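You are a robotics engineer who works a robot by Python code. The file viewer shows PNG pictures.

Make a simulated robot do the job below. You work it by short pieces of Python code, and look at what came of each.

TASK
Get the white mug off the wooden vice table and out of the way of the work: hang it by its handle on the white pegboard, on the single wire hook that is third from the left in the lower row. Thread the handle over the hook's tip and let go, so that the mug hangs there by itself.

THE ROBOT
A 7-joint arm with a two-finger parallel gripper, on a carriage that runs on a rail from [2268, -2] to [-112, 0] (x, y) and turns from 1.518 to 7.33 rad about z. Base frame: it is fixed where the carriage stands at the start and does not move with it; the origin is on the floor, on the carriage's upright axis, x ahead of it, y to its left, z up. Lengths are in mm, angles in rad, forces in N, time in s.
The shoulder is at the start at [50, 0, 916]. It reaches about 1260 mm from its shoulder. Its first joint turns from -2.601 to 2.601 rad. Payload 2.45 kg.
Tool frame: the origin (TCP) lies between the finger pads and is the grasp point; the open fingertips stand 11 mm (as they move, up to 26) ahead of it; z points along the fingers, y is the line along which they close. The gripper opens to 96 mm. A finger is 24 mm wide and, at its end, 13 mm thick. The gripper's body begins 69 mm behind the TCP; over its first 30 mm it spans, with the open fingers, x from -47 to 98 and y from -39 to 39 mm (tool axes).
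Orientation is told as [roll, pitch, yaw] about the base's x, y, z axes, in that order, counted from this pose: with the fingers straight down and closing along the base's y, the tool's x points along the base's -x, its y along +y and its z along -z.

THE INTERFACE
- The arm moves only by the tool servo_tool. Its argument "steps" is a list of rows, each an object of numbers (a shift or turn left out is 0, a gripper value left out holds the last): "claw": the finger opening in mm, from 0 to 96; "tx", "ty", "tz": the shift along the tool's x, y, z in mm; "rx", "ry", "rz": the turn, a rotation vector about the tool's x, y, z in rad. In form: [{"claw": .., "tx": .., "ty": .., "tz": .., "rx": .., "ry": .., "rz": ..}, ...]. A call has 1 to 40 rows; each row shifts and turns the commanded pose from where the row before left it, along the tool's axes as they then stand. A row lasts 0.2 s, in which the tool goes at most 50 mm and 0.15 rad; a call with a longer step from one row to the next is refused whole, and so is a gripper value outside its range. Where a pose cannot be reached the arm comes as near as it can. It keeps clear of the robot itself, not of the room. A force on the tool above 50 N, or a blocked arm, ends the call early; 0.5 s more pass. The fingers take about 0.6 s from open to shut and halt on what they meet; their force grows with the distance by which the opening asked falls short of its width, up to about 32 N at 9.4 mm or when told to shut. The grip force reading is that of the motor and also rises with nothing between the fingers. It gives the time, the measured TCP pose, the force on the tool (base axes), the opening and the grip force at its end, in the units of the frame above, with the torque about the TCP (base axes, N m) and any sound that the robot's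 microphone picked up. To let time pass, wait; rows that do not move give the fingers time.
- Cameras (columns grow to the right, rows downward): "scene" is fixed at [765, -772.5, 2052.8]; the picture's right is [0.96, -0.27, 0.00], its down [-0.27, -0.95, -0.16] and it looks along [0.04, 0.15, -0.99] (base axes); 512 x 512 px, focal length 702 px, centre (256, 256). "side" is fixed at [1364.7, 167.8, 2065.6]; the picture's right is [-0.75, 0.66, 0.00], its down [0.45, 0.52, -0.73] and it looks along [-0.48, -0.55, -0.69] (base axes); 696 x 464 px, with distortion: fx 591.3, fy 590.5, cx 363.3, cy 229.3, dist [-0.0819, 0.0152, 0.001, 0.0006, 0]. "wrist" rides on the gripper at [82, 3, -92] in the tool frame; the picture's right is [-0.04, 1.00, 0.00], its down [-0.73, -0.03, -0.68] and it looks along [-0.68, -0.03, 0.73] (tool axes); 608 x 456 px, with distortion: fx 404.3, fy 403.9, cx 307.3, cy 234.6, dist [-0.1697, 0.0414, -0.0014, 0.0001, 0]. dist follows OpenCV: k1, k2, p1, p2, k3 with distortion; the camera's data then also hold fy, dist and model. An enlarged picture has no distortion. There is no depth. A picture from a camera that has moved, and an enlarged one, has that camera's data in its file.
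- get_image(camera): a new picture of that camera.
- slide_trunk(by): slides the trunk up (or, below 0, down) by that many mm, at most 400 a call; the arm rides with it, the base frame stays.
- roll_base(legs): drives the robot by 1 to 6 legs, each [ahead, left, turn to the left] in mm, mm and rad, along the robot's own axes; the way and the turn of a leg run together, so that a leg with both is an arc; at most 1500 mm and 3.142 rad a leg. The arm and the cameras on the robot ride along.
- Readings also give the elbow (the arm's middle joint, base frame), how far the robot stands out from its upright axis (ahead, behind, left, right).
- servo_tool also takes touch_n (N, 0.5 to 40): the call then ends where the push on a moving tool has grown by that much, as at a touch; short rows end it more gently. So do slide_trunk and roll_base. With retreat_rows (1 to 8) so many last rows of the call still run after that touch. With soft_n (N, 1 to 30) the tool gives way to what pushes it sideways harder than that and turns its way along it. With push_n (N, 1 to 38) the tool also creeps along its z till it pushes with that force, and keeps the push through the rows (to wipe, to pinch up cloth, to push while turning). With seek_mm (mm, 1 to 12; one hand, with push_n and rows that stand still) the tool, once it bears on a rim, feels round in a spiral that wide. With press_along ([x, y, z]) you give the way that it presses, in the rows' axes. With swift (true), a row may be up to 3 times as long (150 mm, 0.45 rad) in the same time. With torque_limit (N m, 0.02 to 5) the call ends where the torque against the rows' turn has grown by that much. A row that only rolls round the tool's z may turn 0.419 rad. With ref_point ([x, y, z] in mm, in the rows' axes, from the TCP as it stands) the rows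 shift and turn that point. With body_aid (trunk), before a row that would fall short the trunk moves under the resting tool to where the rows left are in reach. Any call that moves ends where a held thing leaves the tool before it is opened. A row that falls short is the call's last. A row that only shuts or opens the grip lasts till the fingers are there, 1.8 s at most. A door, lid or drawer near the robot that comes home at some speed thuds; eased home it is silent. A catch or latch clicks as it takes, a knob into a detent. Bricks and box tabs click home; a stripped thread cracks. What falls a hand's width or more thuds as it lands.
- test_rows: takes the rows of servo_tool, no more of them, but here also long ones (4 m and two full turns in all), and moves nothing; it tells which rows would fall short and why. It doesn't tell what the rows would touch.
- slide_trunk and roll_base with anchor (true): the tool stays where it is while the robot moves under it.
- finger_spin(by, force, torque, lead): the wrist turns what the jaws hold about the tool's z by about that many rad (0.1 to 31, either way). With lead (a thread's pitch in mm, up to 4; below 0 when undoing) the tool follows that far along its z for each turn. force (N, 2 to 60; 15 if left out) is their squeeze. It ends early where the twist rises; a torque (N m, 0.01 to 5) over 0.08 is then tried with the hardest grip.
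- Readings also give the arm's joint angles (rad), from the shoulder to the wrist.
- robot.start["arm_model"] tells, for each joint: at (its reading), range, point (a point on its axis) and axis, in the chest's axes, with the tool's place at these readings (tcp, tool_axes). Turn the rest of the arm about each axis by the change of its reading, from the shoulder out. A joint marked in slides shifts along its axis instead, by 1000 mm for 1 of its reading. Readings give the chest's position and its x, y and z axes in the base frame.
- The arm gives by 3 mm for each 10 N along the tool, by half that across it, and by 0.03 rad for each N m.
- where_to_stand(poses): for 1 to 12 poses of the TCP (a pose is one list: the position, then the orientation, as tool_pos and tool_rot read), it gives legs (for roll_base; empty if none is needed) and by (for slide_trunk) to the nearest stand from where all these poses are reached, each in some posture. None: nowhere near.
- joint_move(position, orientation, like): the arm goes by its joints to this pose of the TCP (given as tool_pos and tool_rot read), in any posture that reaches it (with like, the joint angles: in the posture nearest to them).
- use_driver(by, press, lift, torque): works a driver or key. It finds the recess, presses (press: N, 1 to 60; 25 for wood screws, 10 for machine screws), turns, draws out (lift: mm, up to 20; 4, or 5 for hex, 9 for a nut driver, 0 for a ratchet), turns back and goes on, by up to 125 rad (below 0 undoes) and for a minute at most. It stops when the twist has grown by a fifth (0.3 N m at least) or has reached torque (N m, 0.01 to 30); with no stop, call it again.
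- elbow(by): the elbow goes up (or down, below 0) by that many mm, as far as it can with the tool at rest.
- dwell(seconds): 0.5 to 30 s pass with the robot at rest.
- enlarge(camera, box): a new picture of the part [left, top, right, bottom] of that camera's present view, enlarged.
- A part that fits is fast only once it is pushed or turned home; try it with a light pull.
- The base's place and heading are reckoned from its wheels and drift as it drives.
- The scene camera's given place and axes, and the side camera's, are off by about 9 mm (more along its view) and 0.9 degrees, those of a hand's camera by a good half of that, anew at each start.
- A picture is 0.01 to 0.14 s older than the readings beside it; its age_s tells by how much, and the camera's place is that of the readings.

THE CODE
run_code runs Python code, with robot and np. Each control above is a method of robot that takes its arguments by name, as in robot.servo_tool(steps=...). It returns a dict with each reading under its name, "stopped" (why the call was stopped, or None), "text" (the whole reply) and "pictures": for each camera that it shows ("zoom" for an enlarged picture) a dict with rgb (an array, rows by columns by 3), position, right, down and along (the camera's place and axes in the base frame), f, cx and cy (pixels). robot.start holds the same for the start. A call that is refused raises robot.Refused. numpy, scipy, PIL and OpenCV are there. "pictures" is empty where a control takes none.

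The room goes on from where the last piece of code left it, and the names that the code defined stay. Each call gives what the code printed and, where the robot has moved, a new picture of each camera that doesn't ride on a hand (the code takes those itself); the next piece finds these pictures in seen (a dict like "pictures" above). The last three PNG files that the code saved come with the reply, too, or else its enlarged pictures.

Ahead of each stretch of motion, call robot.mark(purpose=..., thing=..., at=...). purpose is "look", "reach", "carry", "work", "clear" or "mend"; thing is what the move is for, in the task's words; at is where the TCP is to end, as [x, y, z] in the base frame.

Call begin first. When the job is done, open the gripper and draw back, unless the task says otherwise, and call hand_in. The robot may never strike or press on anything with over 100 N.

Request:
begin()

```text
The code runs in /workdir/runs/start0.
clock: 0.0
tool_pos: [691.6, -100.6, 1000.7]
tool_rot: [0.001, 0.0, -0.001]
contact_force: [-0.4, -0.7, -0.9]
ft_torque: [0.01, 0.01, 0.02]
grip_width: 95.9
grasp_force: 0.2
joint angles: [0.155, 2.005, 0.127, 0.127, 0.0, -2.005, -0.155]
elbow: [601.8, -87.6, 1176.1]
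trunk travel left (down, up): [-421.0, 289.0]
robot x, y, heading: [0.4, -2.3, 0.004]
stands out: [2478.0, 322.0, 263.0, 218.0]
chest position: [-0.2, -0.7, 914.9]
chest axes: [[1.0, 0.0, 0.0], [0.0, 1.0, 0.0], [0.0, 0.0, 1.0]]
at 0 s; pictures: scene, side
```

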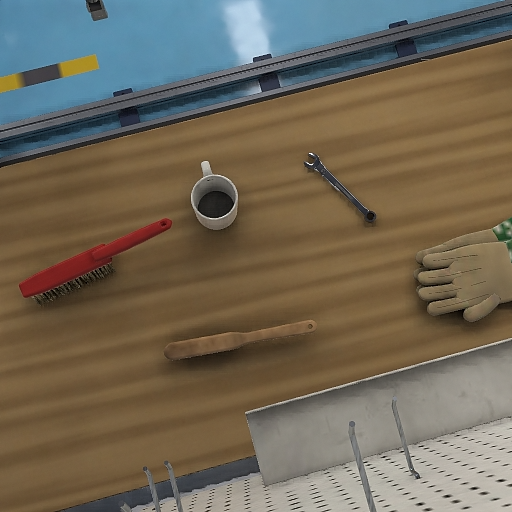

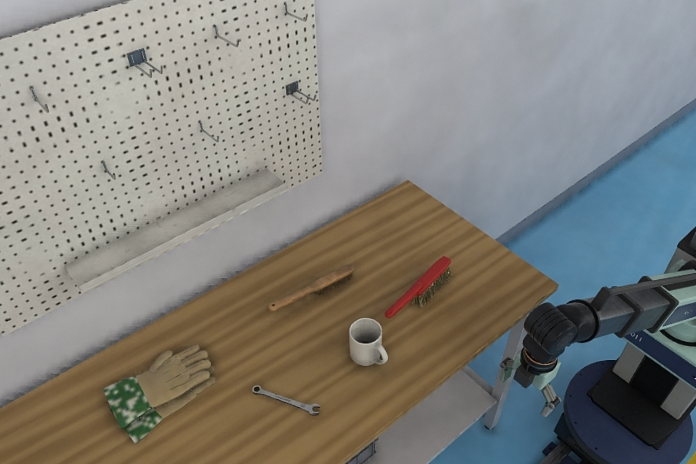

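```python
import json, cv2
from PIL import Image
s=robot.start
for k,v in s.items():
    if k!='pictures': print(k, v)
for c,p in s['pictures'].items():
    print(c,{k:v for k,v in p.items() if k!='rgb'})
w=robot.get_image(camera='wrist')
print({k:v for k,v in w['pictures']['wrist'].items() if k!='rgb'})
Image.fromarray(w['pictures']['wrist']['rgb']).save('w0.png')
Image.fromarray(s['pictures']['side']['rgb']).resize((1392,928),Image.LANCZOS).save('side0.png')
```

```text
stopped None
text clock: 0.0
tool_pos: [691.6, -100.6, 1000.7]
tool_rot: [0.001, 0.0, -0.001]
contact_force: [-0.4, -0.7, -0.9]
ft_torque: [0.01, 0.01, 0.02]
grip_width: 95.9
grasp_force: 0.2
joint angles: [0.155, 2.005, 0.127, 0.127, 0.0, -2.005, -0.155]
elbow: [601.8, -87.6, 1176.1]
trunk travel left (down, up): [-421.0, 289.0]
robot x, y, heading: [0.4, -2.3, 0.004]
stands out: [2478.0, 322.0, 263.0, 218.0]
chest position: [-0.2, -0.7, 914.9]
chest axes: [[1.0, 0.0, 0.0], [0.0, 1.0, 0.0], [0.0, 0.0, 1.0]]
clock 0.0
tool_pos [691.6, -100.6, 1000.7]
tool_rot [0.001, 0.0, -0.001]
contact_force [-0.4, -0.7, -0.9]
ft_torque [0.01, 0.01, 0.02]
grip_width 95.9
grasp_force 0.2
joint angles [0.155, 2.005, 0.127, 0.127, 0.0, -2.005, -0.155]
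elbow [601.8, -87.6, 1176.1]
trunk travel left (down, up) [-421.0, 289.0]
robot x, y, heading [0.4, -2.3, 0.004]
stands out [2478.0, 322.0, 263.0, 218.0]
chest position [-0.2, -0.7, 914.9]
chest axes [[1.0, 0.0, 0.0], [0.0, 1.0, 0.0], [0.0, 0.0, 1.0]]
arm_model {'at': [0.15516, 2.00486, 0.12793, 0.12793, 0.0, -2.00469, -0.15516], 'range': [[-2.56563, 2.56563], [0.66323, 2.40855], [0.0, 0.29671], [0.0, 0.29671], [-2.86234, 2.86234], [-2.00713, 2.00713], [-3.00197, 3.00197]], 'point': [[50.0, 0.0, -130.0], [50.0, 0.0, 0.0], [469.4, -65.6, 196.7], [601.9, -86.4, 258.9], [601.9, -86.4, 258.9], [691.6, -100.4, 301.0], [691.6, -100.4, 236.0]], 'axis': [[0.0, 0.0, -1.0], [-0.1546, -0.988, 0.0], [0.8964, -0.1402, 0.4205], [0.8964, -0.1402, 0.4205], [0.8964, -0.1402, 0.4205], [-0.1546, -0.988, 0.0], [0.0001, -0.0001, -1.0]], 'slides': [False, False, True, True, False, False, False], 'tcp': [691.6, -100.4, 84.4], 'tool_axes': [[-1.0, 0.0001, -0.0001], [0.0001, 1.0, -0.0001], [0.0001, -0.0001, -1.0]]}
scene {'position': array([ 765. , -772.5, 2052.8]), 'right': array([ 0.963 , -0.2696,  0.    ]), 'down': array([-0.2662, -0.9511, -0.1567]), 'along': array([ 0.0422,  0.1509, -0.9876]), 'f': 701.7, 'cx': 256.0, 'cy': 256.0, 'age_s': 0.086}
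wrist {'position': array([ 609.6,  -97. , 1092.5]), 'right': array([ 0.0384,  0.9993, -0.0012]), 'down': array([ 0.7333, -0.0274,  0.6793]), 'along': array([ 0.6788, -0.0269, -0.7339]), 'f': 404.3, 'cx': 307.3, 'cy': 234.6, 'fy': 403.9, 'dist': array([-1.697e-01,  4.140e-02, -1.400e-03,  1.000e-04,  0.000e+00]), 'model': 'radial', 'age_s': 0.097}
side {'position': array([1364.7,  167.8, 2065.6]), 'right': array([-0.7536,  0.6573,  0.    ]), 'down': array([ 0.4513,  0.5174, -0.727 ]), 'along': array([-0.4779, -0.5479, -0.6866]), 'f': 591.3, 'cx': 363.3, 'cy': 229.3, 'fy': 590.5, 'dist': array([-0.0819,  0.0152,  0.001 ,  0.0006,  0.    ]), 'model': 'radial', 'age_s': 0.083}
{'position': array([ 609.6,  -97. , 1092.5]), 'right': array([ 0.0384,  0.9993, -0.0012]), 'down': array([ 0.7333, -0.0274,  0.6793]), 'along': array([ 0.6788, -0.0269, -0.7339]), 'f': 404.3, 'cx': 307.3, 'cy': 234.6, 'fy': 403.9, 'dist': array([-1.697e-01,  4.140e-02, -1.400e-03,  1.000e-04,  0.000e+00]), 'model': 'radial', 'age_s': 0.097}
at 0 s; pictures: w0.png, side0.png
```

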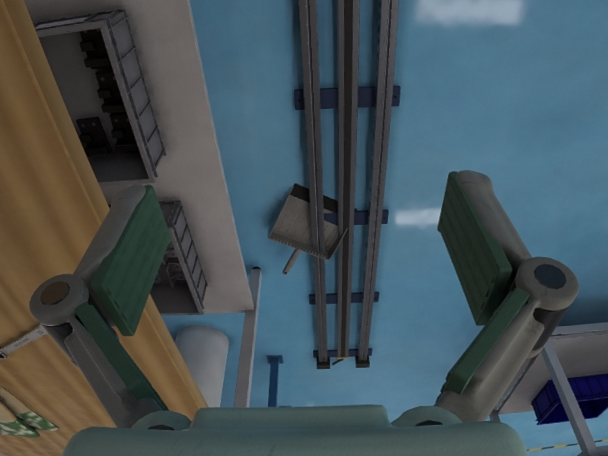

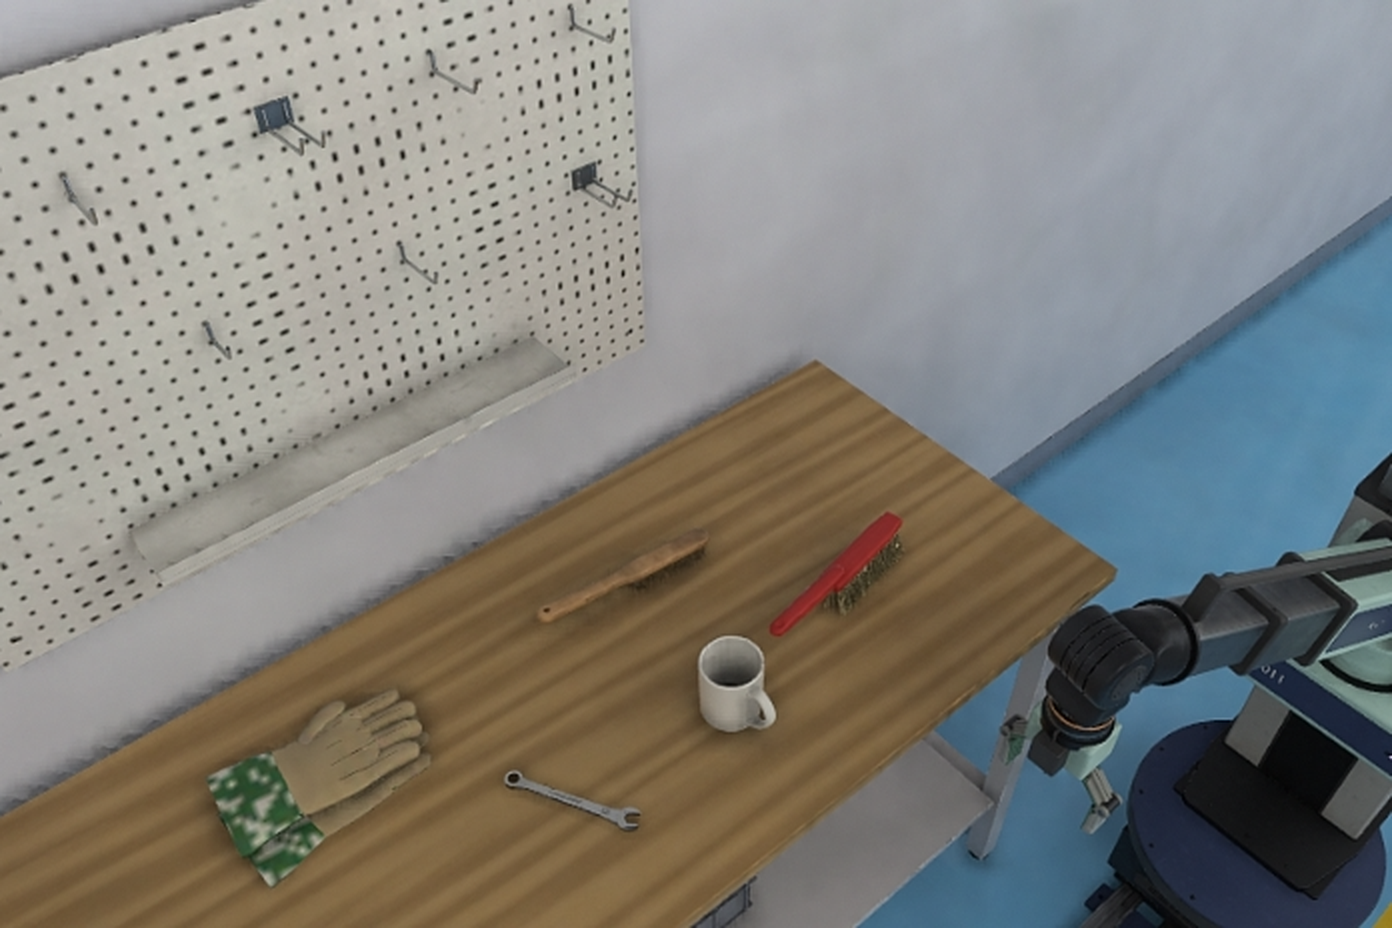

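```python
def zoom(cam,box,name=None):
    r=robot.enlarge(camera=cam,box=box)
    p=r['pictures']['zoom']
    if name: Image.fromarray(p['rgb']).save(name)
    return p
zm1=zoom('scene',[170,150,260,240],'zm1.png')
zm2=zoom('side',[325,300,410,385],'zm2.png')
zh=zoom('scene',[100,312,512,512],'zh.png')
for p in (zm1,zm2,zh): print(p['rgb'].shape,{k:v for k,v in p.items() if k!='rgb'})
```

```text
(512, 512, 3) {'position': array([ 765. , -772.5, 2052.8]), 'right': array([ 0.963 , -0.2696,  0.    ]), 'down': array([-0.2662, -0.9511, -0.1567]), 'along': array([ 0.0422,  0.1509, -0.9876]), 'f': 3992.1, 'cx': 489.2, 'cy': 603.0, 'age_s': 0.086}
(460, 696, 3) {'position': array([1364.7,  167.8, 2065.6]), 'right': array([-0.7536,  0.6573,  0.    ]), 'down': array([ 0.4513,  0.5174, -0.727 ]), 'along': array([-0.4779, -0.5479, -0.6866]), 'f': 3163.0, 'cx': 325.5, 'cy': -378.9, 'age_s': 0.083}
(512, 512, 3) {'position': array([ 765. , -772.5, 2052.8]), 'right': array([ 0.963 , -0.2696,  0.    ]), 'down': array([-0.2662, -0.9511, -0.1567]), 'along': array([ 0.0422,  0.1509, -0.9876]), 'f': 872.1, 'cx': 193.9, 'cy': 193.9, 'age_s': 0.086}
at 0 s; pictures: zm1.png, zm2.png, zh.png
```

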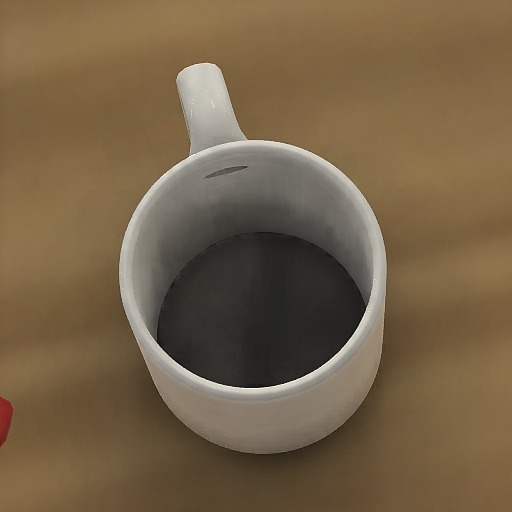

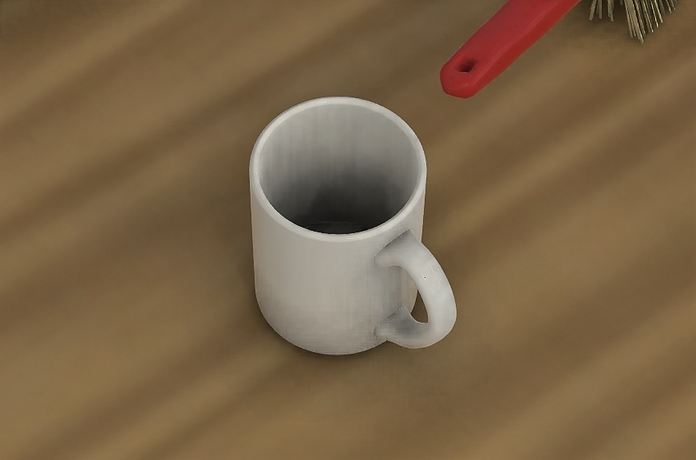

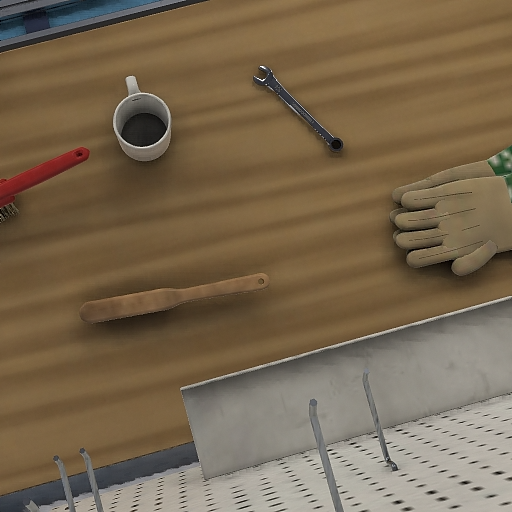

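```python
from scipy.spatial.transform import Rotation as Rot
from scipy.optimize import least_squares
def ray(p,u,v):
    if 'dist' in p and p.get('dist') is not None:
        K=np.array([[p['f'],0,p['cx']],[0,p.get('fy',p['f']),p['cy']],[0,0,1]])
        x,y=cv2.undistortPointsIter(np.array([[[u,v]]],float),K,np.array(p['dist']),None,None,(3,100,1e-9))[0,0]
    else:
        x,y=(u-p['cx'])/p['f'],(v-p['cy'])/p['f']
    d=np.array(p['right'])*x+np.array(p['down'])*y+np.array(p['along'])
    return np.array(p['position'],float),d/np.linalg.norm(d)
def proj(p,X):
    X=np.atleast_2d(X)-np.array(p['position'])
    z=X@p['along'];x=X@p['right']/z;y=X@p['down']/z
    if 'dist' in p and p.get('dist') is not None:
        k1,k2,p1,p2,k3=p['dist'];r2=x*x+y*y
        s=1+k1*r2+k2*r2**2+k3*r2**3
        x,y=x*s+2*p1*x*y+p2*(r2+2*x*x),y*s+p1*(r2+2*y*y)+2*p2*x*y
    return np.c_[x*p['f']+p['cx'],y*p.get('fy',p['f'])+p['cy']]
def tri(rays):
    A=np.zeros((3,3));b=np.zeros(3)
    for o,d in rays:
        M=np.eye(3)-np.outer(d,d);A+=M;b+=M@o
    X=np.linalg.solve(A,b)
    return X,[round(float(np.linalg.norm(np.cross(X-o,d))),1) for o,d in rays]
def onplane(r,ax,val):
    o,d=r;return o+d*(val-o[ax])/d[ax]
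np.set_printoptions(precision=3,suppress=True)
za=zoom('side',[0,60,240,220],'za.png')
zb=zoom('side',[170,60,340,173],'zb.png')
zc=zoom('scene',[330,382,460,512],'zc.png')
```

```text
at 0 s; pictures: za.png, zb.png, zc.png
```

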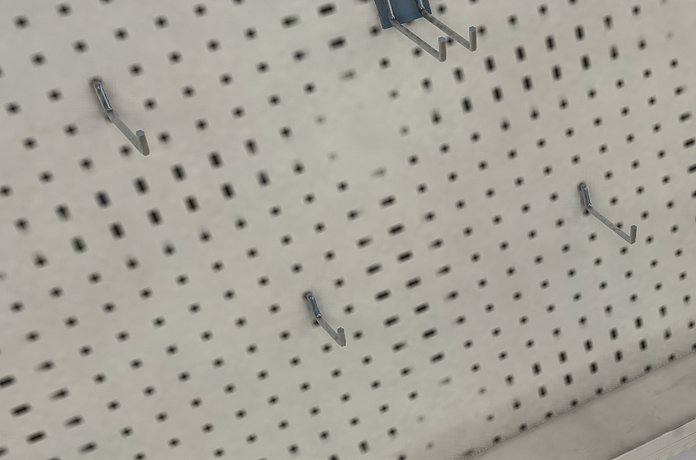

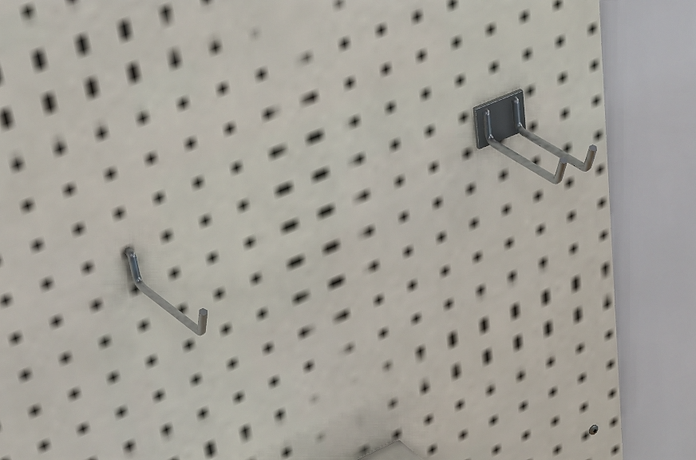

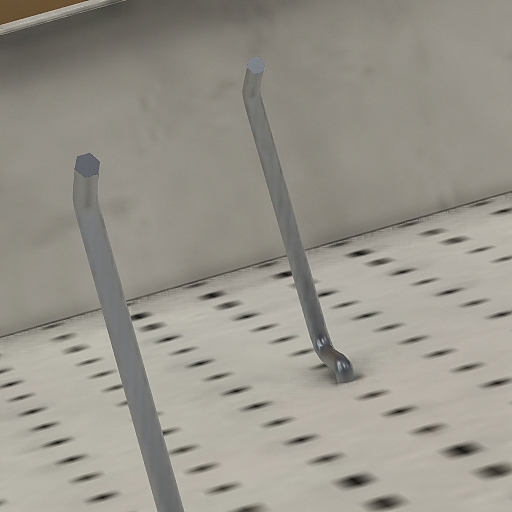

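```python
SC=s['pictures']['scene'];SD=s['pictures']['side']
print('tip',tri([ray(zc,255,65),ray(zb,203,311)]))
print('bend',tri([ray(zc,251,97),ray(zb,202,332)]))
print('root',tri([ray(zc,322,348),ray(zb,138,285)]))
print('top',tri([ray(zc,345,372),ray(zb,129,251)]))
print('mug rim c',tri([ray(zm1,253,268),ray(zm2,338,168)]))
print('wrench ring',tri([ray(SC,370,216),ray(SD,256.5,389)]))
print('brush hole',tri([ray(SC,310,325),ray(SD,273.5,305)]))
print('red hole',tri([ray(SC,165,223),ray(zm2,467,67)]))
print('shelf corner',tri([ray(SC,246,412),ray(SD,286,183)]))
yb=tri([ray(zc,345,372),ray(zb,129,251)])[0][1]
for n,(u,v) in dict(u1=(32,88),u2=(136,57),u3=(216,27),u4=(286,4),l1=(103,162),l2=(200,122),l3=(292,88),br=(322,173),bl=(0,336),tl=(0,38),shL=(66,265),shR=(267,169)).items():
    print(n,onplane(ray(SD,u,v),1,yb))
for v in range(0,464,40): print(v,onplane(ray(SD,0,v),1,yb))
```

```text
tip (array([ 895.909, -842.988, 1334.393]), [5.9, 5.9])
bend (array([ 895.333, -852.06 , 1315.598]), [5.4, 5.4])
root (array([ 895.876, -918.997, 1312.565]), [7.0, 7.0])
top (array([ 895.816, -921.851, 1333.811]), [6.7, 6.7])
mug rim c (array([ 779.705, -484.08 ,  898.472]), [6.8, 6.8])
wrench ring (array([1046.497, -573.253,  809.527]), [11.3, 11.3])
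brush hole (array([ 881.251, -733.494,  849.422]), [9.5, 9.5])
red hole (array([ 685.847, -499.653,  879.321]), [5.7, 5.7])
shelf corner (array([ 743.948, -827.565, 1133.167]), [7.7, 7.7])
u1 [1206.319 -921.851 1542.834]
u2 [1005.285 -921.851 1532.199]
u3 [ 823.522 -921.851 1537.598]
u4 [ 643.943 -921.851 1537.272]
l1 [1132.259 -921.851 1338.787]
l2 [ 902.381 -921.851 1336.123]
l3 [ 647.598 -921.851 1324.874]
br [ 571.494 -921.851 1020.179]
bl [1471.859 -921.851 1035.144]
tl [1223.891 -921.851 1645.663]
shL [1284.491 -921.851 1132.359]
shR [ 747.877 -921.851 1124.068]
0 [1201.469 -921.851 1704.939]
40 [1225.113 -921.851 1642.457]
80 [1250.519 -921.851 1576.419]
120 [1277.893 -921.851 1506.416]
160 [1307.473 -921.851 1431.971]
200 [1339.533 -921.851 1352.527]
240 [1374.392 -921.851 1267.425]
280 [1412.425 -921.851 1175.889]
320 [1454.073 -921.851 1076.999]
360 [1499.861 -921.851  969.653]
400 [1550.417 -921.851  852.525]
440 [1606.499 -921.851  724.007]
at 0 s; pictures: none, as the robot has not moved
```

```python
zr1=zoom('scene',[10,150,250,390],'zr1.png')
zr2=zoom('side',[320,245,500,365],'zr2.png')
zl=zoom('side',[0,240,150,340],'zl.png')
```

```text
at 0 s; pictures: zr1.png, zr2.png, zl.png
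```

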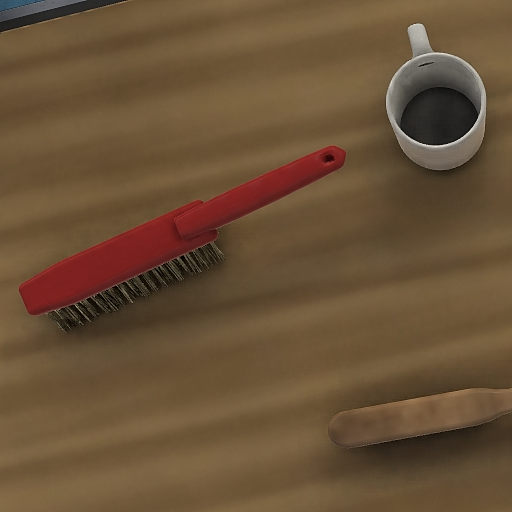

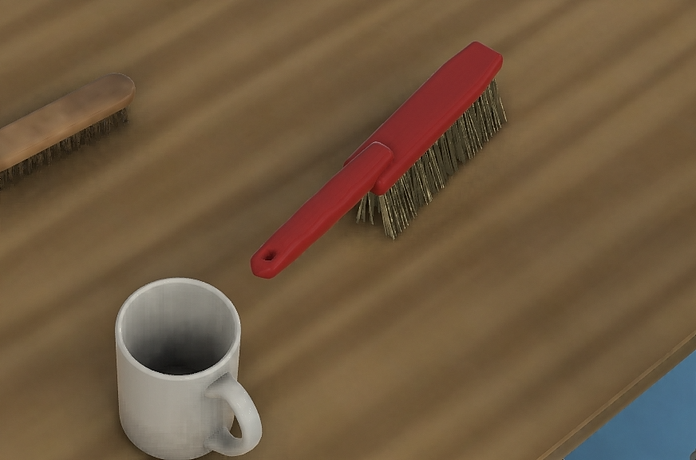

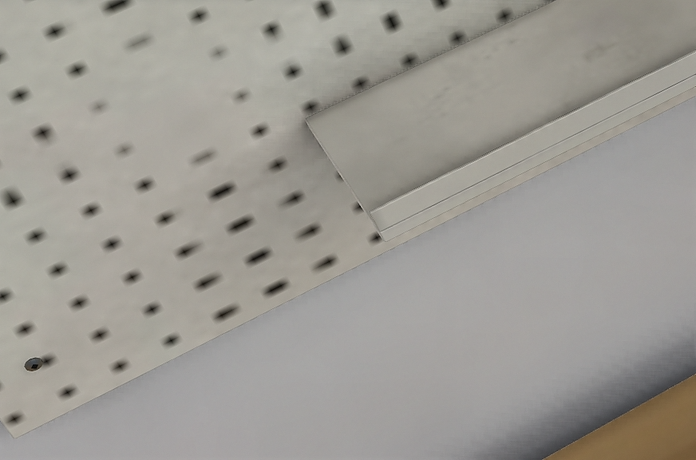

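```python
zg=zoom('side',[450,285,660,425],'zg.png')
zd=zoom('scene',[110,427,195,512],'zd.png')
zf=zoom('scene',[55,0,140,85],'zf.png')
```

```text
at 0 s; pictures: zg.png, zd.png, zf.png
```

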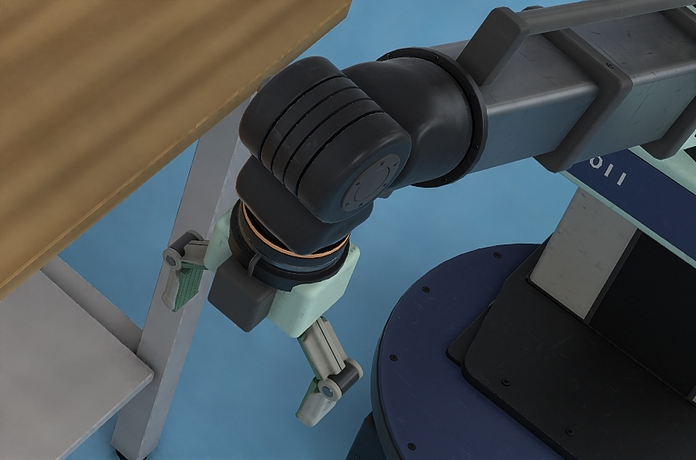

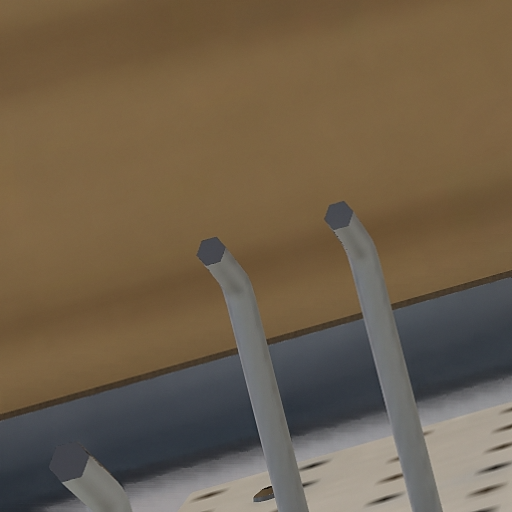

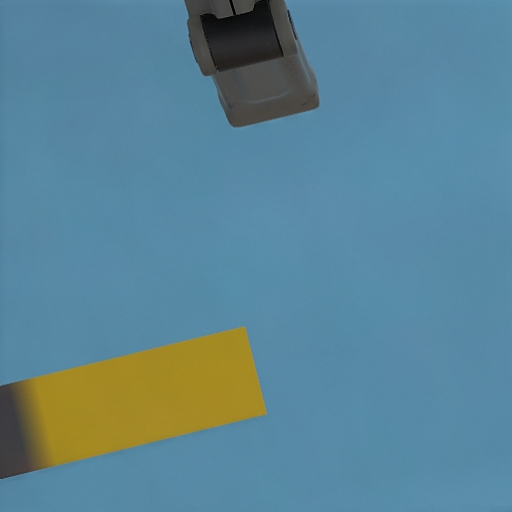

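```python
def adj(p,c):
    q=dict(p);R=Rot.from_rotvec(c[3:6]).as_matrix()
    q['position']=np.array(p['position'])+c[:3]
    for k in('right','down','along'): q[k]=R@np.array(p[k])
    return q
pairs=[(zc,(255,65),zb,(203,311)),(zc,(345,372),zb,(129,251)),(zd,(339,214),zb,(564,160)),(zd,(211,250),zb,(594,148)),
(zd,(264,494),zb,(594,430)),(zr1,(327,157),zm2,(467,66)),(zh,(337,144),SD,(256.5,389)),(zh,(262,281),SD,(273.3,304.7)),(zm1,(253,268),zm2,(338,168))]
def res(x):
    r=list(x[:3]/7)+list(x[3:6]/0.012)+list(x[6:9]/7)+list(x[9:12]/0.012)
    for pa,ua,pb,ub in pairs:
        o1,d1=ray(adj(pa,x[:6]),*ua);o2,d2=ray(adj(pb,x[6:12]),*ub)
        n=np.cross(d1,d2);r.append((o1-o2)@n/np.linalg.norm(n)/1.0)
    # outer edge of finger tips
    o,d=ray(adj(zf,x[:6]),277,117);r+=list(np.cross(np.array([691.6,-100.6-61,990.5])-o,d)/2.5)
    o,d=ray(adj(zg,x[6:12]),320,417);r+=list(np.cross(np.array([691.6,-100.6+61,990.5])-o,d)/2.5)
    return np.array(r)
print(res(np.zeros(12))[12:])
sol=least_squares(res,np.zeros(12),x_scale=[7]*3+[.01]*3+[7]*3+[.01]*3);cs,cd=sol.x[:6],sol.x[6:]
print(cs,cd,res(sol.x)[12:])
for pa,ua,pb,ub in pairs: print(tri([ray(adj(pa,cs),*ua),ray(adj(pb,cd),*ub)]))
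zm3=zoom('side',[322,312,412,372]);
im=Image.fromarray(zm3['rgb']).crop((180,30,560,440)).resize((1140,1230),Image.LANCZOS);im.save('zm3.png')
Image.fromarray(zm1['rgb']).resize((1024,1024),Image.LANCZOS).save('zm1b.png')
```

```text
[11.772 13.349  4.332  3.763 12.413 13.752 20.731 17.642 13.642 -2.553
  6.38   3.845  0.611 -0.575 -0.272]
[ 2.849  3.298  9.131  0.    -0.017  0.005] [-1.054 -7.719 -5.12   0.009  0.003  0.006] [ 0.428  0.655 -0.755 -0.87   1.165  0.383  0.072 -0.996 -0.202  0.068
  0.401  0.223  0.192 -0.445 -0.038]
(array([ 908.976, -837.05 , 1332.248]), [0.2, 0.2])
(array([ 909.002, -917.182, 1330.092]), [0.3, 0.3])
(array([ 668.109, -835.941, 1332.279]), [0.4, 0.4])
(array([ 646.098, -835.897, 1331.865]), [0.4, 0.4])
(array([ 599.152, -917.508, 1051.963]), [0.6, 0.6])
(array([ 699.496, -493.799,  887.901]), [0.2, 0.2])
(array([1061.336, -563.029,  824.637]), [0.0, 0.0])
(array([ 896.961, -726.103,  856.75 ]), [0.5, 0.5])
(array([ 794.786, -476.94 ,  909.351]), [0.1, 0.1])
at 0 s; pictures: zm3.png, zm1b.png
```

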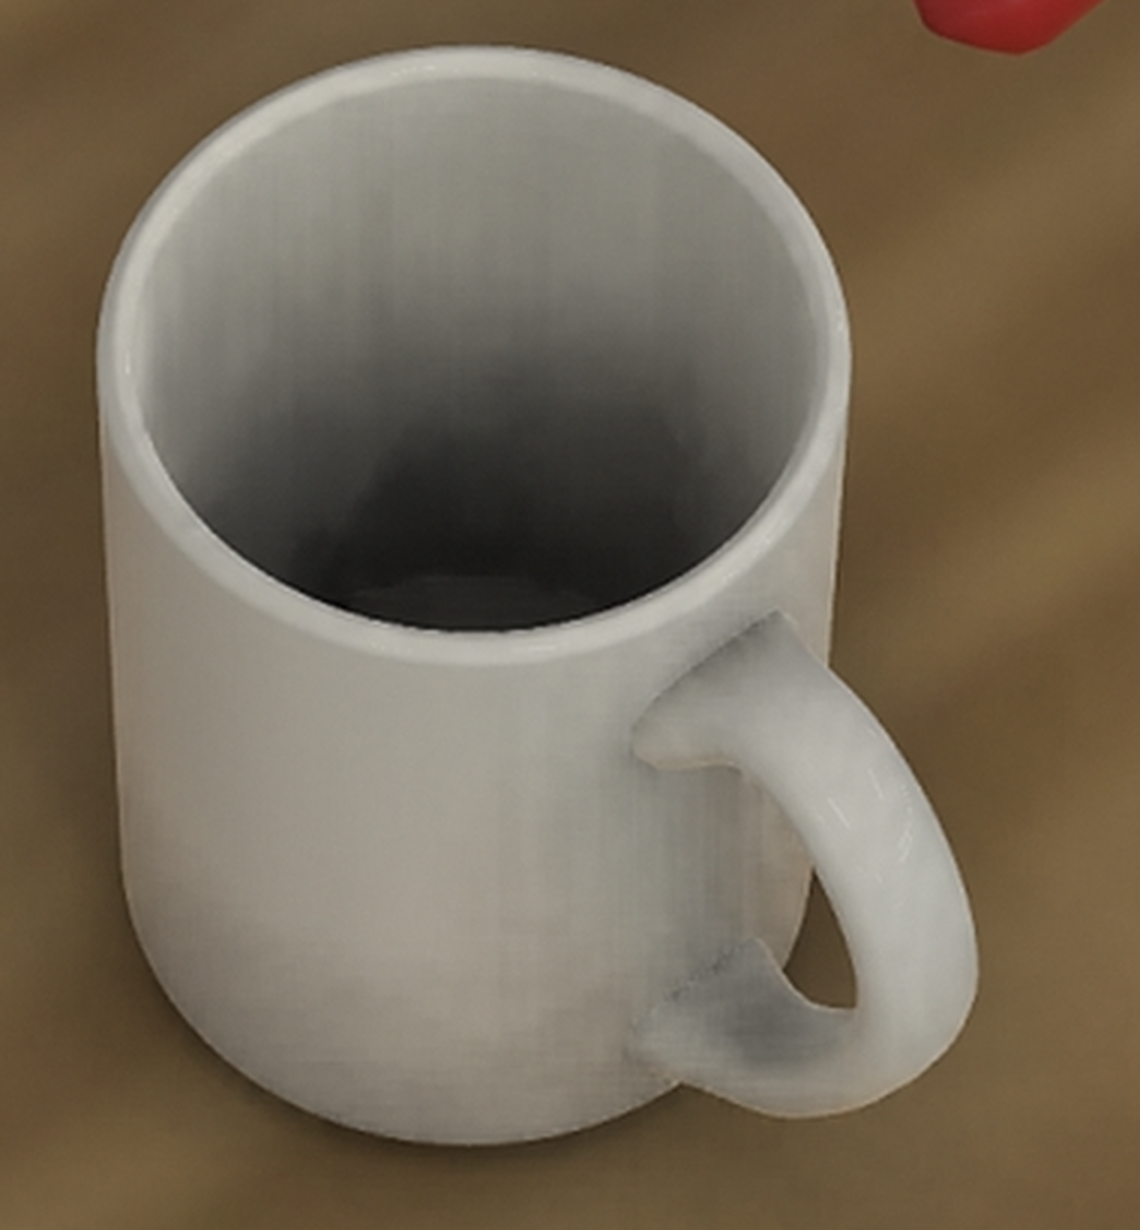

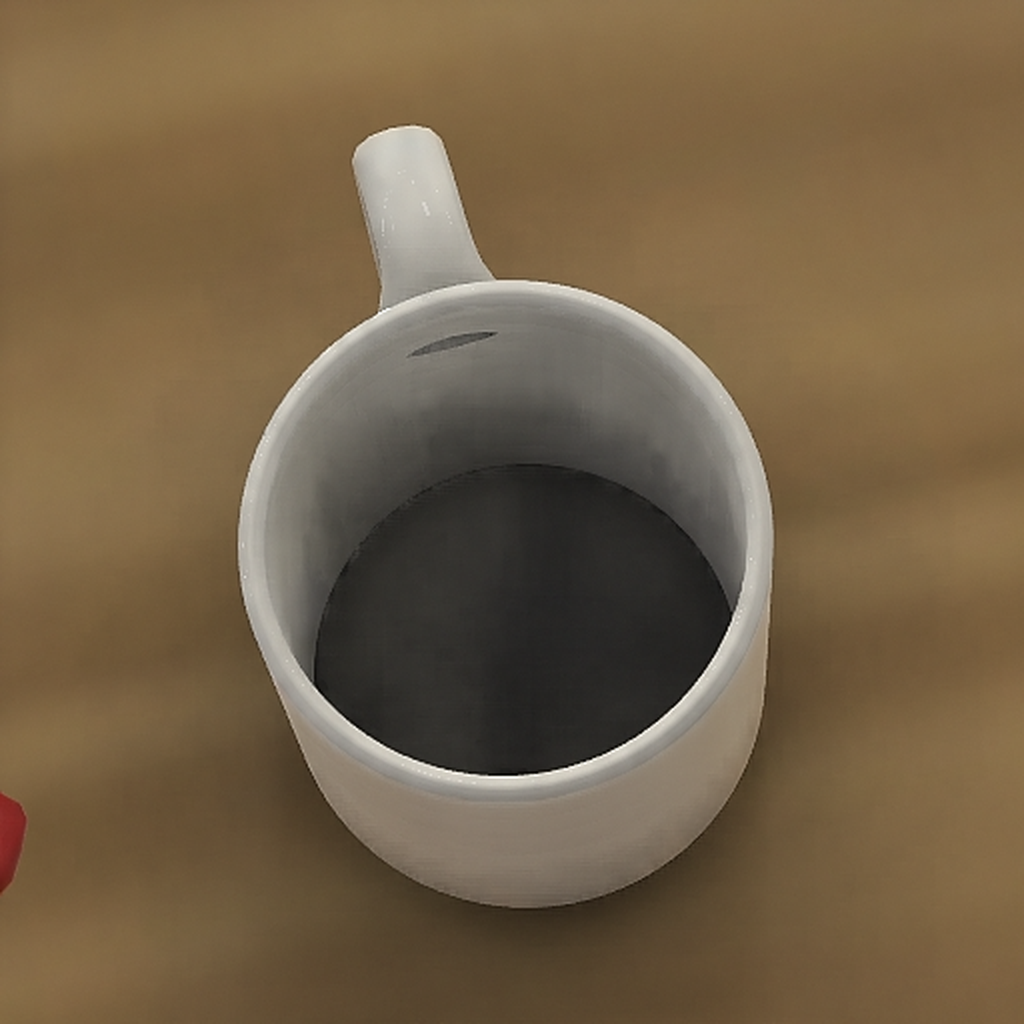

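```python
f3=lambda L:[((u+.5)/3-.5+180,(v+.5)/3-.5+30) for u,v in L]
f1=lambda L:[((u+.5)/2-.5,(v+.5)/2-.5) for u,v in L]
body3=f3([(470,44),(300,82),(170,185),(97,360),(106,600),(120,850),(200,1020),(320,1110),(470,1145),(600,1122),(838,570),(851,350),(790,195),(660,88),(806,915)])
body1=f1([(520,280),(660,322),(745,420),(773,540),(765,680),(700,830),(525,908),(380,858),(300,735),(238,545),(270,420),(330,342)])
han3=f3([(850,692),(900,757),(945,845),(972,920),(978,980),(950,1052),(890,1098),(815,1117),(740,1104),(745,772),(790,825),(820,880),(848,940),(858,985),(845,1009),(815,1003)])
han1=f1([(353,160),(360,200),(373,250),(380,131),(410,125),(442,140),(452,175),(465,225)])
def sd_body(P,R,H):  # mug frame: h,n,a ; a=0 at rim
    r=np.hypot(P[:,0],P[:,1]);rr=np.where(P[:,2]>-H/2,2.,5.)
    q=np.c_[r-R+rr,np.abs(P[:,2]+H/2)-H/2+rr]
    return np.linalg.norm(np.maximum(q,0),axis=1)+np.minimum(q.max(1),0)-rr
def hcurve(R,hp,n=200):
    A,B,ac,w,t,e=hp;tt=np.linspace(-np.pi/2,np.pi/2,n)
    rad=(np.abs(np.cos(tt)/A)**e+np.abs(np.sin(tt)/B)**e)**(-1/e)
    return np.c_[R-2+rad*np.cos(tt),ac+rad*np.sin(tt)]
from scipy.spatial import cKDTree
def sd_han(P,R,hp):
    C=hcurve(R,hp,1500);d,_=cKDTree(C).query(P[:,[0,2]]);w,t=hp[3]/2,hp[4]/2
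    k0=np.hypot(d/t,P[:,1]/w);k1=np.hypot(d/t**2,P[:,1]/w**2)+1e-9
    return k0*(k0-1)/k1
def sil(p,pts,O,M,fn):
    out=[];PP=[]
    for u,v in pts:
        o,d=ray(p,u,v);t0=(O-o)@d;ts=t0+np.arange(-120,140,.5)
        PP.append((o+np.outer(ts,d)-O)@M)
    PP=np.array(PP);return list(fn(PP.reshape(-1,3)).reshape(PP.shape[:2]).min(1))
def mres(x):
    O=x[:3];M=Rot.from_euler('z',x[3]).as_matrix();R,H=x[4:6];hp=x[6:]
    r=[]
    for p,b,h in((adj(zm3,cd),body3,han3),(adj(zm1,cs),body1,han1)):
        r+=sil(p,b,O,M,lambda P:sd_body(P,R,H))+sil(p,h,O,M,lambda P:sd_han(P,R,hp))
    return np.array(r+[(hp[5]-2.2)*.5])
x0=np.array([794.8,-477,909,np.pi/2,39.5,92,28,28,-45,14,8,2.2])
ms=least_squares(mres,x0,diff_step=1e-4,x_scale=[1,1,1,.02,1,1,1,1,1,1,1,.2],loss='soft_l1',f_scale=.4)
print(ms.x,np.degrees(ms.x[3]));print(mres(ms.x))
```

```text
[ 794.876 -476.345  912.708    1.57    38.904   93.979   35.069   33.202
  -43.164   14.122    6.616    1.836] 89.97557440266311
[ 0.321  0.048 -0.444  0.926  0.318 -0.791 -1.029 -0.155  0.511  0.308
  0.15   0.429 -0.195  0.035 -0.496 -0.515  0.213  0.243  0.275 -0.094
 -0.438 -0.633  0.083  1.237  0.879 -0.048 -0.048 -0.176  0.315  0.351
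 -0.549 -0.658  0.209  0.359  0.673 -1.223 -0.635  0.438  0.103 -1.047
  0.611 -0.19  -0.116 -0.191  0.062 -0.01   0.373  0.322 -0.017 -0.313
 -0.572 -0.182]
at 0 s; pictures: none, as the robot has not moved
```

```python
def fit(fun,x0,sc,**k):
    sc=np.array(sc,float)
    def jac(y):
        return np.array([(fun(x0+(y+e*.15)*sc)-fun(x0+(y-e*.15)*sc))/.3 for e in np.eye(len(y))]).T
    r=least_squares(lambda y:fun(x0+y*sc),np.zeros(len(x0)),jac=jac,max_nfev=25,**k)
    return x0+r.x*sc
def mres2(x):
    O=x[:3];M=Rot.from_euler('z',x[3]).as_matrix();R,H=x[4:6];hp=x[6:12]
    r=[]
    for p,b,h,dO in((adj(zm3,cd),body3,han3,x[12]*SD['right']),(adj(zm1,cs),body1,han1,0)):
        r+=sil(p,b,O+dO,M,lambda P:sd_body(P,R,H))+sil(p,h,O+dO,M,lambda P:sd_han(P,R,hp))
    return np.array(r+[(hp[5]-2.2)*.5])
mx=fit(mres2,np.r_[ms.x,0],[1,1,1,.02,1,1,1,1,1,1,1,.2,1])
print(mx,np.degrees(mx[3]));print(mres2(mx))
MR,MH,HP=mx[4],mx[5],mx[6:12]
def mugwire():
    t=np.linspace(0,2*np.pi,72);L=[np.c_[MR*np.cos(t),MR*np.sin(t),0*t+z] for z in(-1,-MH+3)]
    C=hcurve(MR,HP,40);T=np.gradient(C,axis=0);N=np.c_[T[:,1],-T[:,0]];N/=np.linalg.norm(N,axis=1)[:,None]
    for dn,dw in((1,0),(-1,0),(0,1),(0,-1)):
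        c=C+N*dn*HP[4]/2;L.append(np.c_[c[:,0],0*c[:,0]+dw*HP[3]/2,c[:,1]])
    return L
def overlay(p,O,M,name,k=2,extra=[]):
    im=cv2.resize(p['rgb'],None,fx=k,fy=k,interpolation=cv2.INTER_CUBIC)
    for i,l in enumerate(mugwire()):
        cv2.polylines(im,[np.round((proj(p,O+l@M.T)+.5)*k-.5).astype(np.int32)],False,(255,0,0) if i!=3 else (0,200,0),1,cv2.LINE_AA)
    for l in extra: cv2.polylines(im,[np.round((proj(p,l)+.5)*k-.5).astype(np.int32)],False,(0,80,255),1,cv2.LINE_AA)
    Image.fromarray(im).save(name)
M0=Rot.from_euler('z',mx[3]).as_matrix();O0=mx[:3]
overlay(adj(zm3,cd),O0+mx[12]*SD['right'],M0,'o1.png');overlay(adj(zm1,cs),O0,M0,'o2.png')
```

```text
[ 794.779 -476.264  912.791    1.569   38.825   94.076   35.454   33.576
  -43.304   14.219    6.008    1.804   -0.166] 89.89337939334636
[ 0.326  0.053 -0.431  0.967  0.359 -0.752 -0.984 -0.109  0.569  0.385
  0.269  0.546 -0.121  0.072 -0.383 -0.476  0.277  0.316  0.302 -0.138
 -0.356 -0.515  0.018  1.052  0.805 -0.138 -0.149 -0.257  0.273  0.551
 -0.323 -0.648  0.294  0.51   0.866 -1.029 -0.437  0.565  0.157 -1.06
  0.573 -0.25  -0.17  -0.299  0.011 -0.064  0.379  0.313 -0.095 -0.354
 -0.614 -0.198]
at 0 s; pictures: o1.png, o2.png
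```

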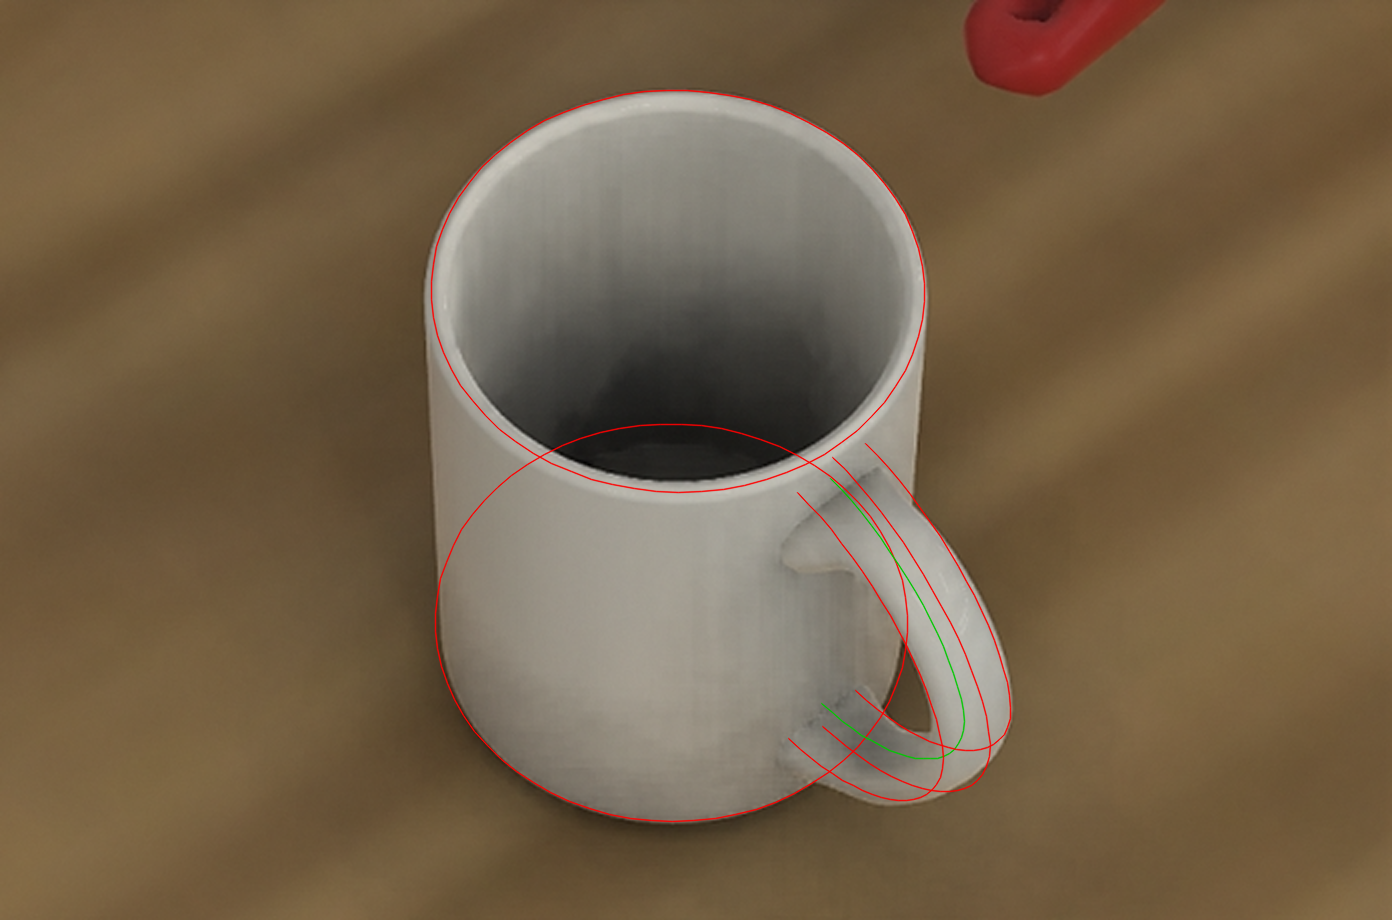

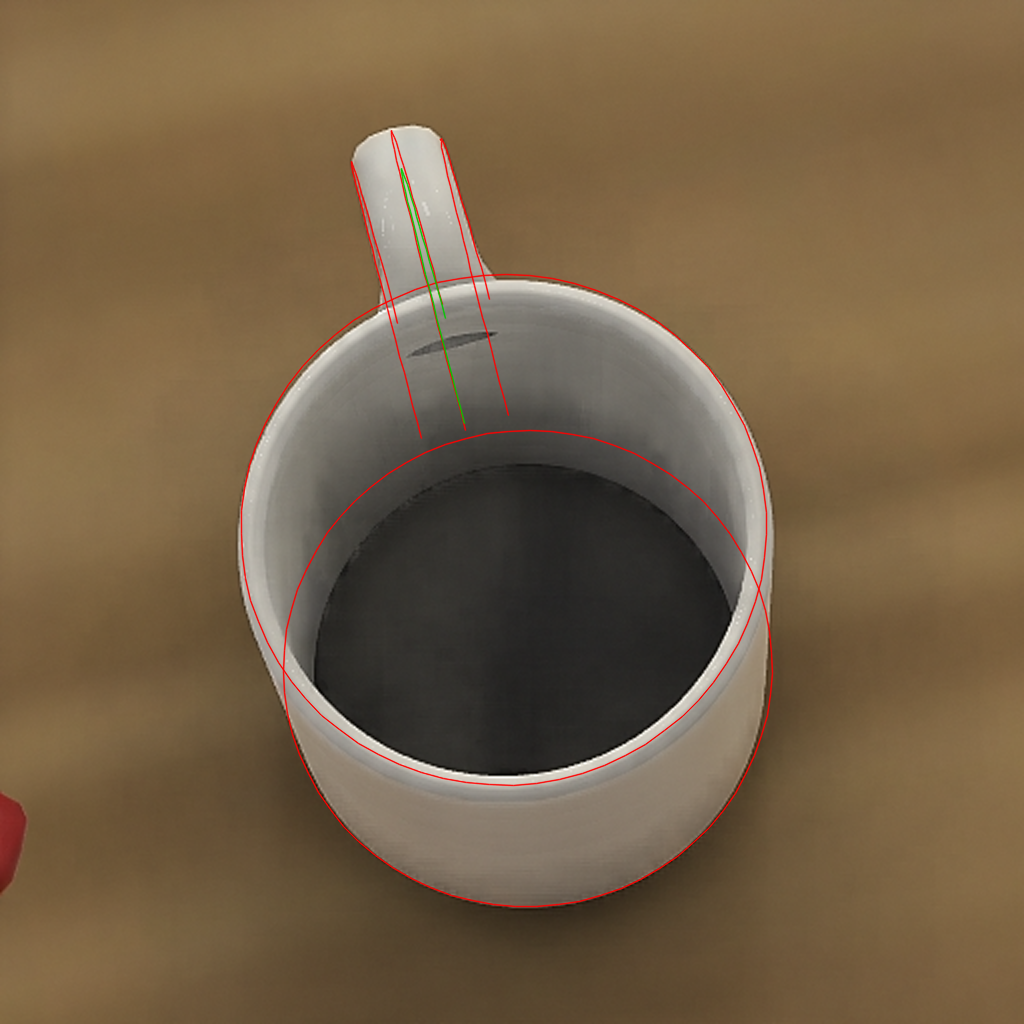

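```python
def sd_body(P,R,H,tp=0):
    r=np.hypot(P[:,0],P[:,1])-tp*(P[:,2]/H+.5);rr=np.where(P[:,2]>-H/2,2.,5.)
    q=np.c_[r-R+rr,np.abs(P[:,2]+H/2)-H/2+rr]
    return np.linalg.norm(np.maximum(q,0),axis=1)+np.minimum(q.max(1),0)-rr
def mres2(x):
    O=x[:3];M=Rot.from_euler('z',x[3]).as_matrix();R,H=x[4:6];hp=x[6:12]
    r=[]
    for p,b,h,dO in((adj(zm3,cd),body3,han3[1:],x[12]*SD['right']),(adj(zm1,cs),body1,han1,0)):
        r+=sil(p,b,O+dO,M,lambda P:sd_body(P,R,H,x[13]))+sil(p,h,O+dO,M,lambda P:sd_han(P,R,hp))
    return np.array(r+[(hp[5]-2.1)*3])
mx=fit(mres2,np.r_[mx[:13],1.5],[1,1,1,.02,1,1,1,1,1,1,1,.2,1,1])
print(mx,np.degrees(mx[3]));print(mres2(mx))
MR,MH,HP,TP=mx[4],mx[5],mx[6:12],mx[13];M0=Rot.from_euler('z',mx[3]).as_matrix();O0=mx[:3]
RD=np.diag([-1.,1,-1])
def pose(r): return np.array(r['tool_pos']),Rot.from_euler('xyz',r['tool_rot']).as_matrix()@RD
def rpy(R): return Rot.from_matrix(R@RD).as_euler('xyz')
p0,R0=pose(s);W0=w['pictures']['wrist']
for n,uv,xx in(('kL',(54,292),13),('kR',(550,276),13),('padtipL',(153,186),10),('padtipR',(455,172),10),('padbaseL',(92,284),10),('padbaseR',(513,269),10)):
    print(n,(onplane(ray(W0,*uv),0,p0[0]-xx)-p0)@R0)
for uv in((170,260),(327,391)): print((onplane(ray(adj(zg,cd),*uv),0,p0[0]+13)-p0)@R0)
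AM=s['arm_model']
def fk(q,chest):
    R=np.eye(3);t=np.zeros(3)
    for i in range(7):
        a=np.array(AM['axis'][i]);a/=np.linalg.norm(a);pt=np.array(AM['point'][i]);dq=q[i]-AM['at'][i]
        if AM['slides'][i]: t=t+R@(a*dq*1000)
        else:
            Ri=Rot.from_rotvec(a*dq).as_matrix();t=t+R@(pt-Ri@pt);R=R@Ri
    return chest+t+R@np.array(AM['tcp']),R@np.array(AM['tool_axes']).T
def ik(p,R,q0,chest):
    ex=lambda y:np.r_[y[:3],y[2:]]
    def f(y):
        pp,RR=fk(ex(y),chest);return np.r_[(pp-p)/300,Rot.from_matrix(RR@R.T).as_rotvec()]
    return ex(least_squares(f,np.r_[q0[:3],q0[4:]]).x)
def grasp_in_mug(th,ph,dep):
    h,b,a=np.array([1.,0,0]),np.array([0,-1.,0]),np.array([0,0,1.])
    d=h*np.sin(ph)+b*np.cos(ph);z=-a*np.sin(th)+d*np.cos(th);x=a*np.cos(th)+d*np.sin(th)
    return -dep*a,np.c_[x,np.cross(z,x),z]
gp,gR=grasp_in_mug(np.radians(47),np.radians(43),27)
def hangM(psi,roll): return Rot.from_euler('x',np.radians(roll)).as_matrix()@Rot.from_euler('y',-np.radians(psi)).as_matrix()
apex=np.array([MR-2+HP[0]-HP[4]/2,0,HP[2]]);print('apex',apex)
def tool_for(M,Xapex): return Xapex+M@(gp-apex),M@gR
pg,Rg=O0+M0@gp,M0@gR
from scipy.spatial.transform import Slerp
for bx in(0,200,300):
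    ch=np.array([bx,-.7,915.]);q=np.array(s['joint angles']);print('base',bx)
    P=[(p0+[bx,0,0],R0),(pg-Rg[:,2]*90,Rg),(pg,Rg),(pg+[0,0,90],Rg),tool_for(hangM(78,15),np.array([909,-800,1338])),tool_for(hangM(78,15),np.array([909,-852,1338])),tool_for(hangM(78,3),np.array([909,-857,1315]))]
    for (pa,Ra),(pb,Rb) in zip(P,P[1:]):
        sl=Slerp([0,1],Rot.from_matrix([Ra,Rb]));Q=[]
        for t in np.linspace(0,1,16)[1:]:
            q=ik(pa+(pb-pa)*t,sl(t).as_matrix(),q,ch);Q.append(q)
        Q=np.array(Q);print(pb,q,'pitch',Q[:,5].min().round(2),Q[:,5].max().round(2))
```

```text
[ 794.599 -476.788  910.779    1.566   38.722   94.709   35.498   33.744
  -41.088   14.329    6.521    1.883   -0.043    1.83 ] 89.70273884626663
[ 0.517  0.114 -0.694  0.126  0.321  0.049 -0.878 -0.269  0.363  0.287
  0.263 -0.046 -0.239  0.213  0.395 -0.043  0.084  0.26   0.048 -0.298
 -0.633 -0.146  1.012  0.992  0.022 -0.035 -0.245  0.154  0.475 -0.458
 -0.323  0.412  0.225  0.198 -0.161 -0.29   0.427  0.278 -0.532 -0.136
 -0.441 -0.083 -0.217  0.017 -0.086  0.426  0.357 -0.191 -0.451 -0.66
 -0.651]
kL [ 12.94  -60.01  -35.226]
kR [ 13.057  57.412 -33.694]
padtipL [  9.951 -48.625  10.811]
padtipR [10.048 47.585 13.424]
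padbaseL [  9.947 -53.047 -30.095]
padbaseR [ 10.051  51.02  -28.359]
[-13.059 -58.65  -35.86 ]
[-12.937  62.61  -36.035]
apex [ 68.96    0.    -41.088]
base 0
[ 749.492 -518.415  949.601] [ 0.808  1.793  0.208  0.208  0.761 -1.72   1.736] pitch -2.05 -1.72
[ 794.599 -476.788  883.779] [ 0.736  1.718  0.204  0.204  0.748 -1.618  1.736] pitch -1.71 -1.62
[ 794.599 -476.788  973.779] [ 0.736  1.819  0.213  0.213  0.754 -1.691  1.805] pitch -1.69 -1.62
[ 880.882 -783.3   1275.675] [ 0.79   1.907  0.263  0.263  0.835 -0.249  3.427] pitch -1.64 -0.25
[ 880.882 -835.3   1275.675] [ 0.828  1.895  0.281  0.281  0.967 -0.27   3.303] pitch -0.27 -0.25
[ 880.882 -853.623 1250.565] [ 0.847  1.843  0.284  0.284  1.64  -0.272  2.474] pitch -0.27 -0.25
base 200
[ 749.492 -518.415  949.601] [ 1.007  1.829  0.148  0.148  0.782 -1.881  1.62 ] pitch -2.08 -1.88
[ 794.599 -476.788  883.779] [ 0.923  1.745  0.137  0.137  0.764 -1.764  1.62 ] pitch -1.87 -1.76
[ 794.599 -476.788  973.779] [ 0.923  1.863  0.147  0.147  0.784 -1.848  1.704] pitch -1.85 -1.77
[ 880.882 -783.3   1275.675] [ 0.968  1.956  0.203  0.203  1.065 -0.413  3.251] pitch -1.8 -0.41
[ 880.882 -835.3   1275.675] [ 1.003  1.938  0.223  0.223  1.146 -0.434  3.177] pitch -0.43 -0.41
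[ 880.882 -853.623 1250.565] [ 1.02   1.878  0.226  0.226  1.578 -0.437  2.593] pitch -0.44 -0.42
base 300
[ 749.492 -518.415  949.601] [ 1.131  1.846  0.125  0.125  0.787 -1.978  1.542] pitch -2.11 -1.98
[ 794.599 -476.788  883.779] [ 1.043  1.759  0.11   0.11   0.767 -1.856  1.542] pitch -1.97 -1.86
[ 794.599 -476.788  973.779] [ 1.043  1.886  0.121  0.121  0.798 -1.946  1.636] pitch -1.95 -1.86
[ 880.882 -783.3   1275.675] [ 1.078  1.98   0.179  0.179  1.155 -0.515  3.198] pitch -1.91 -0.51
[ 880.882 -835.3   1275.675] [ 1.109  1.958  0.2    0.2    1.22  -0.533  3.138] pitch -0.53 -0.52
[ 880.882 -853.623 1250.565] [ 1.124  1.894  0.204  0.204  1.577 -0.536  2.63 ] pitch -0.54 -0.52
at 0 s; pictures: none, as the robot has not moved
```

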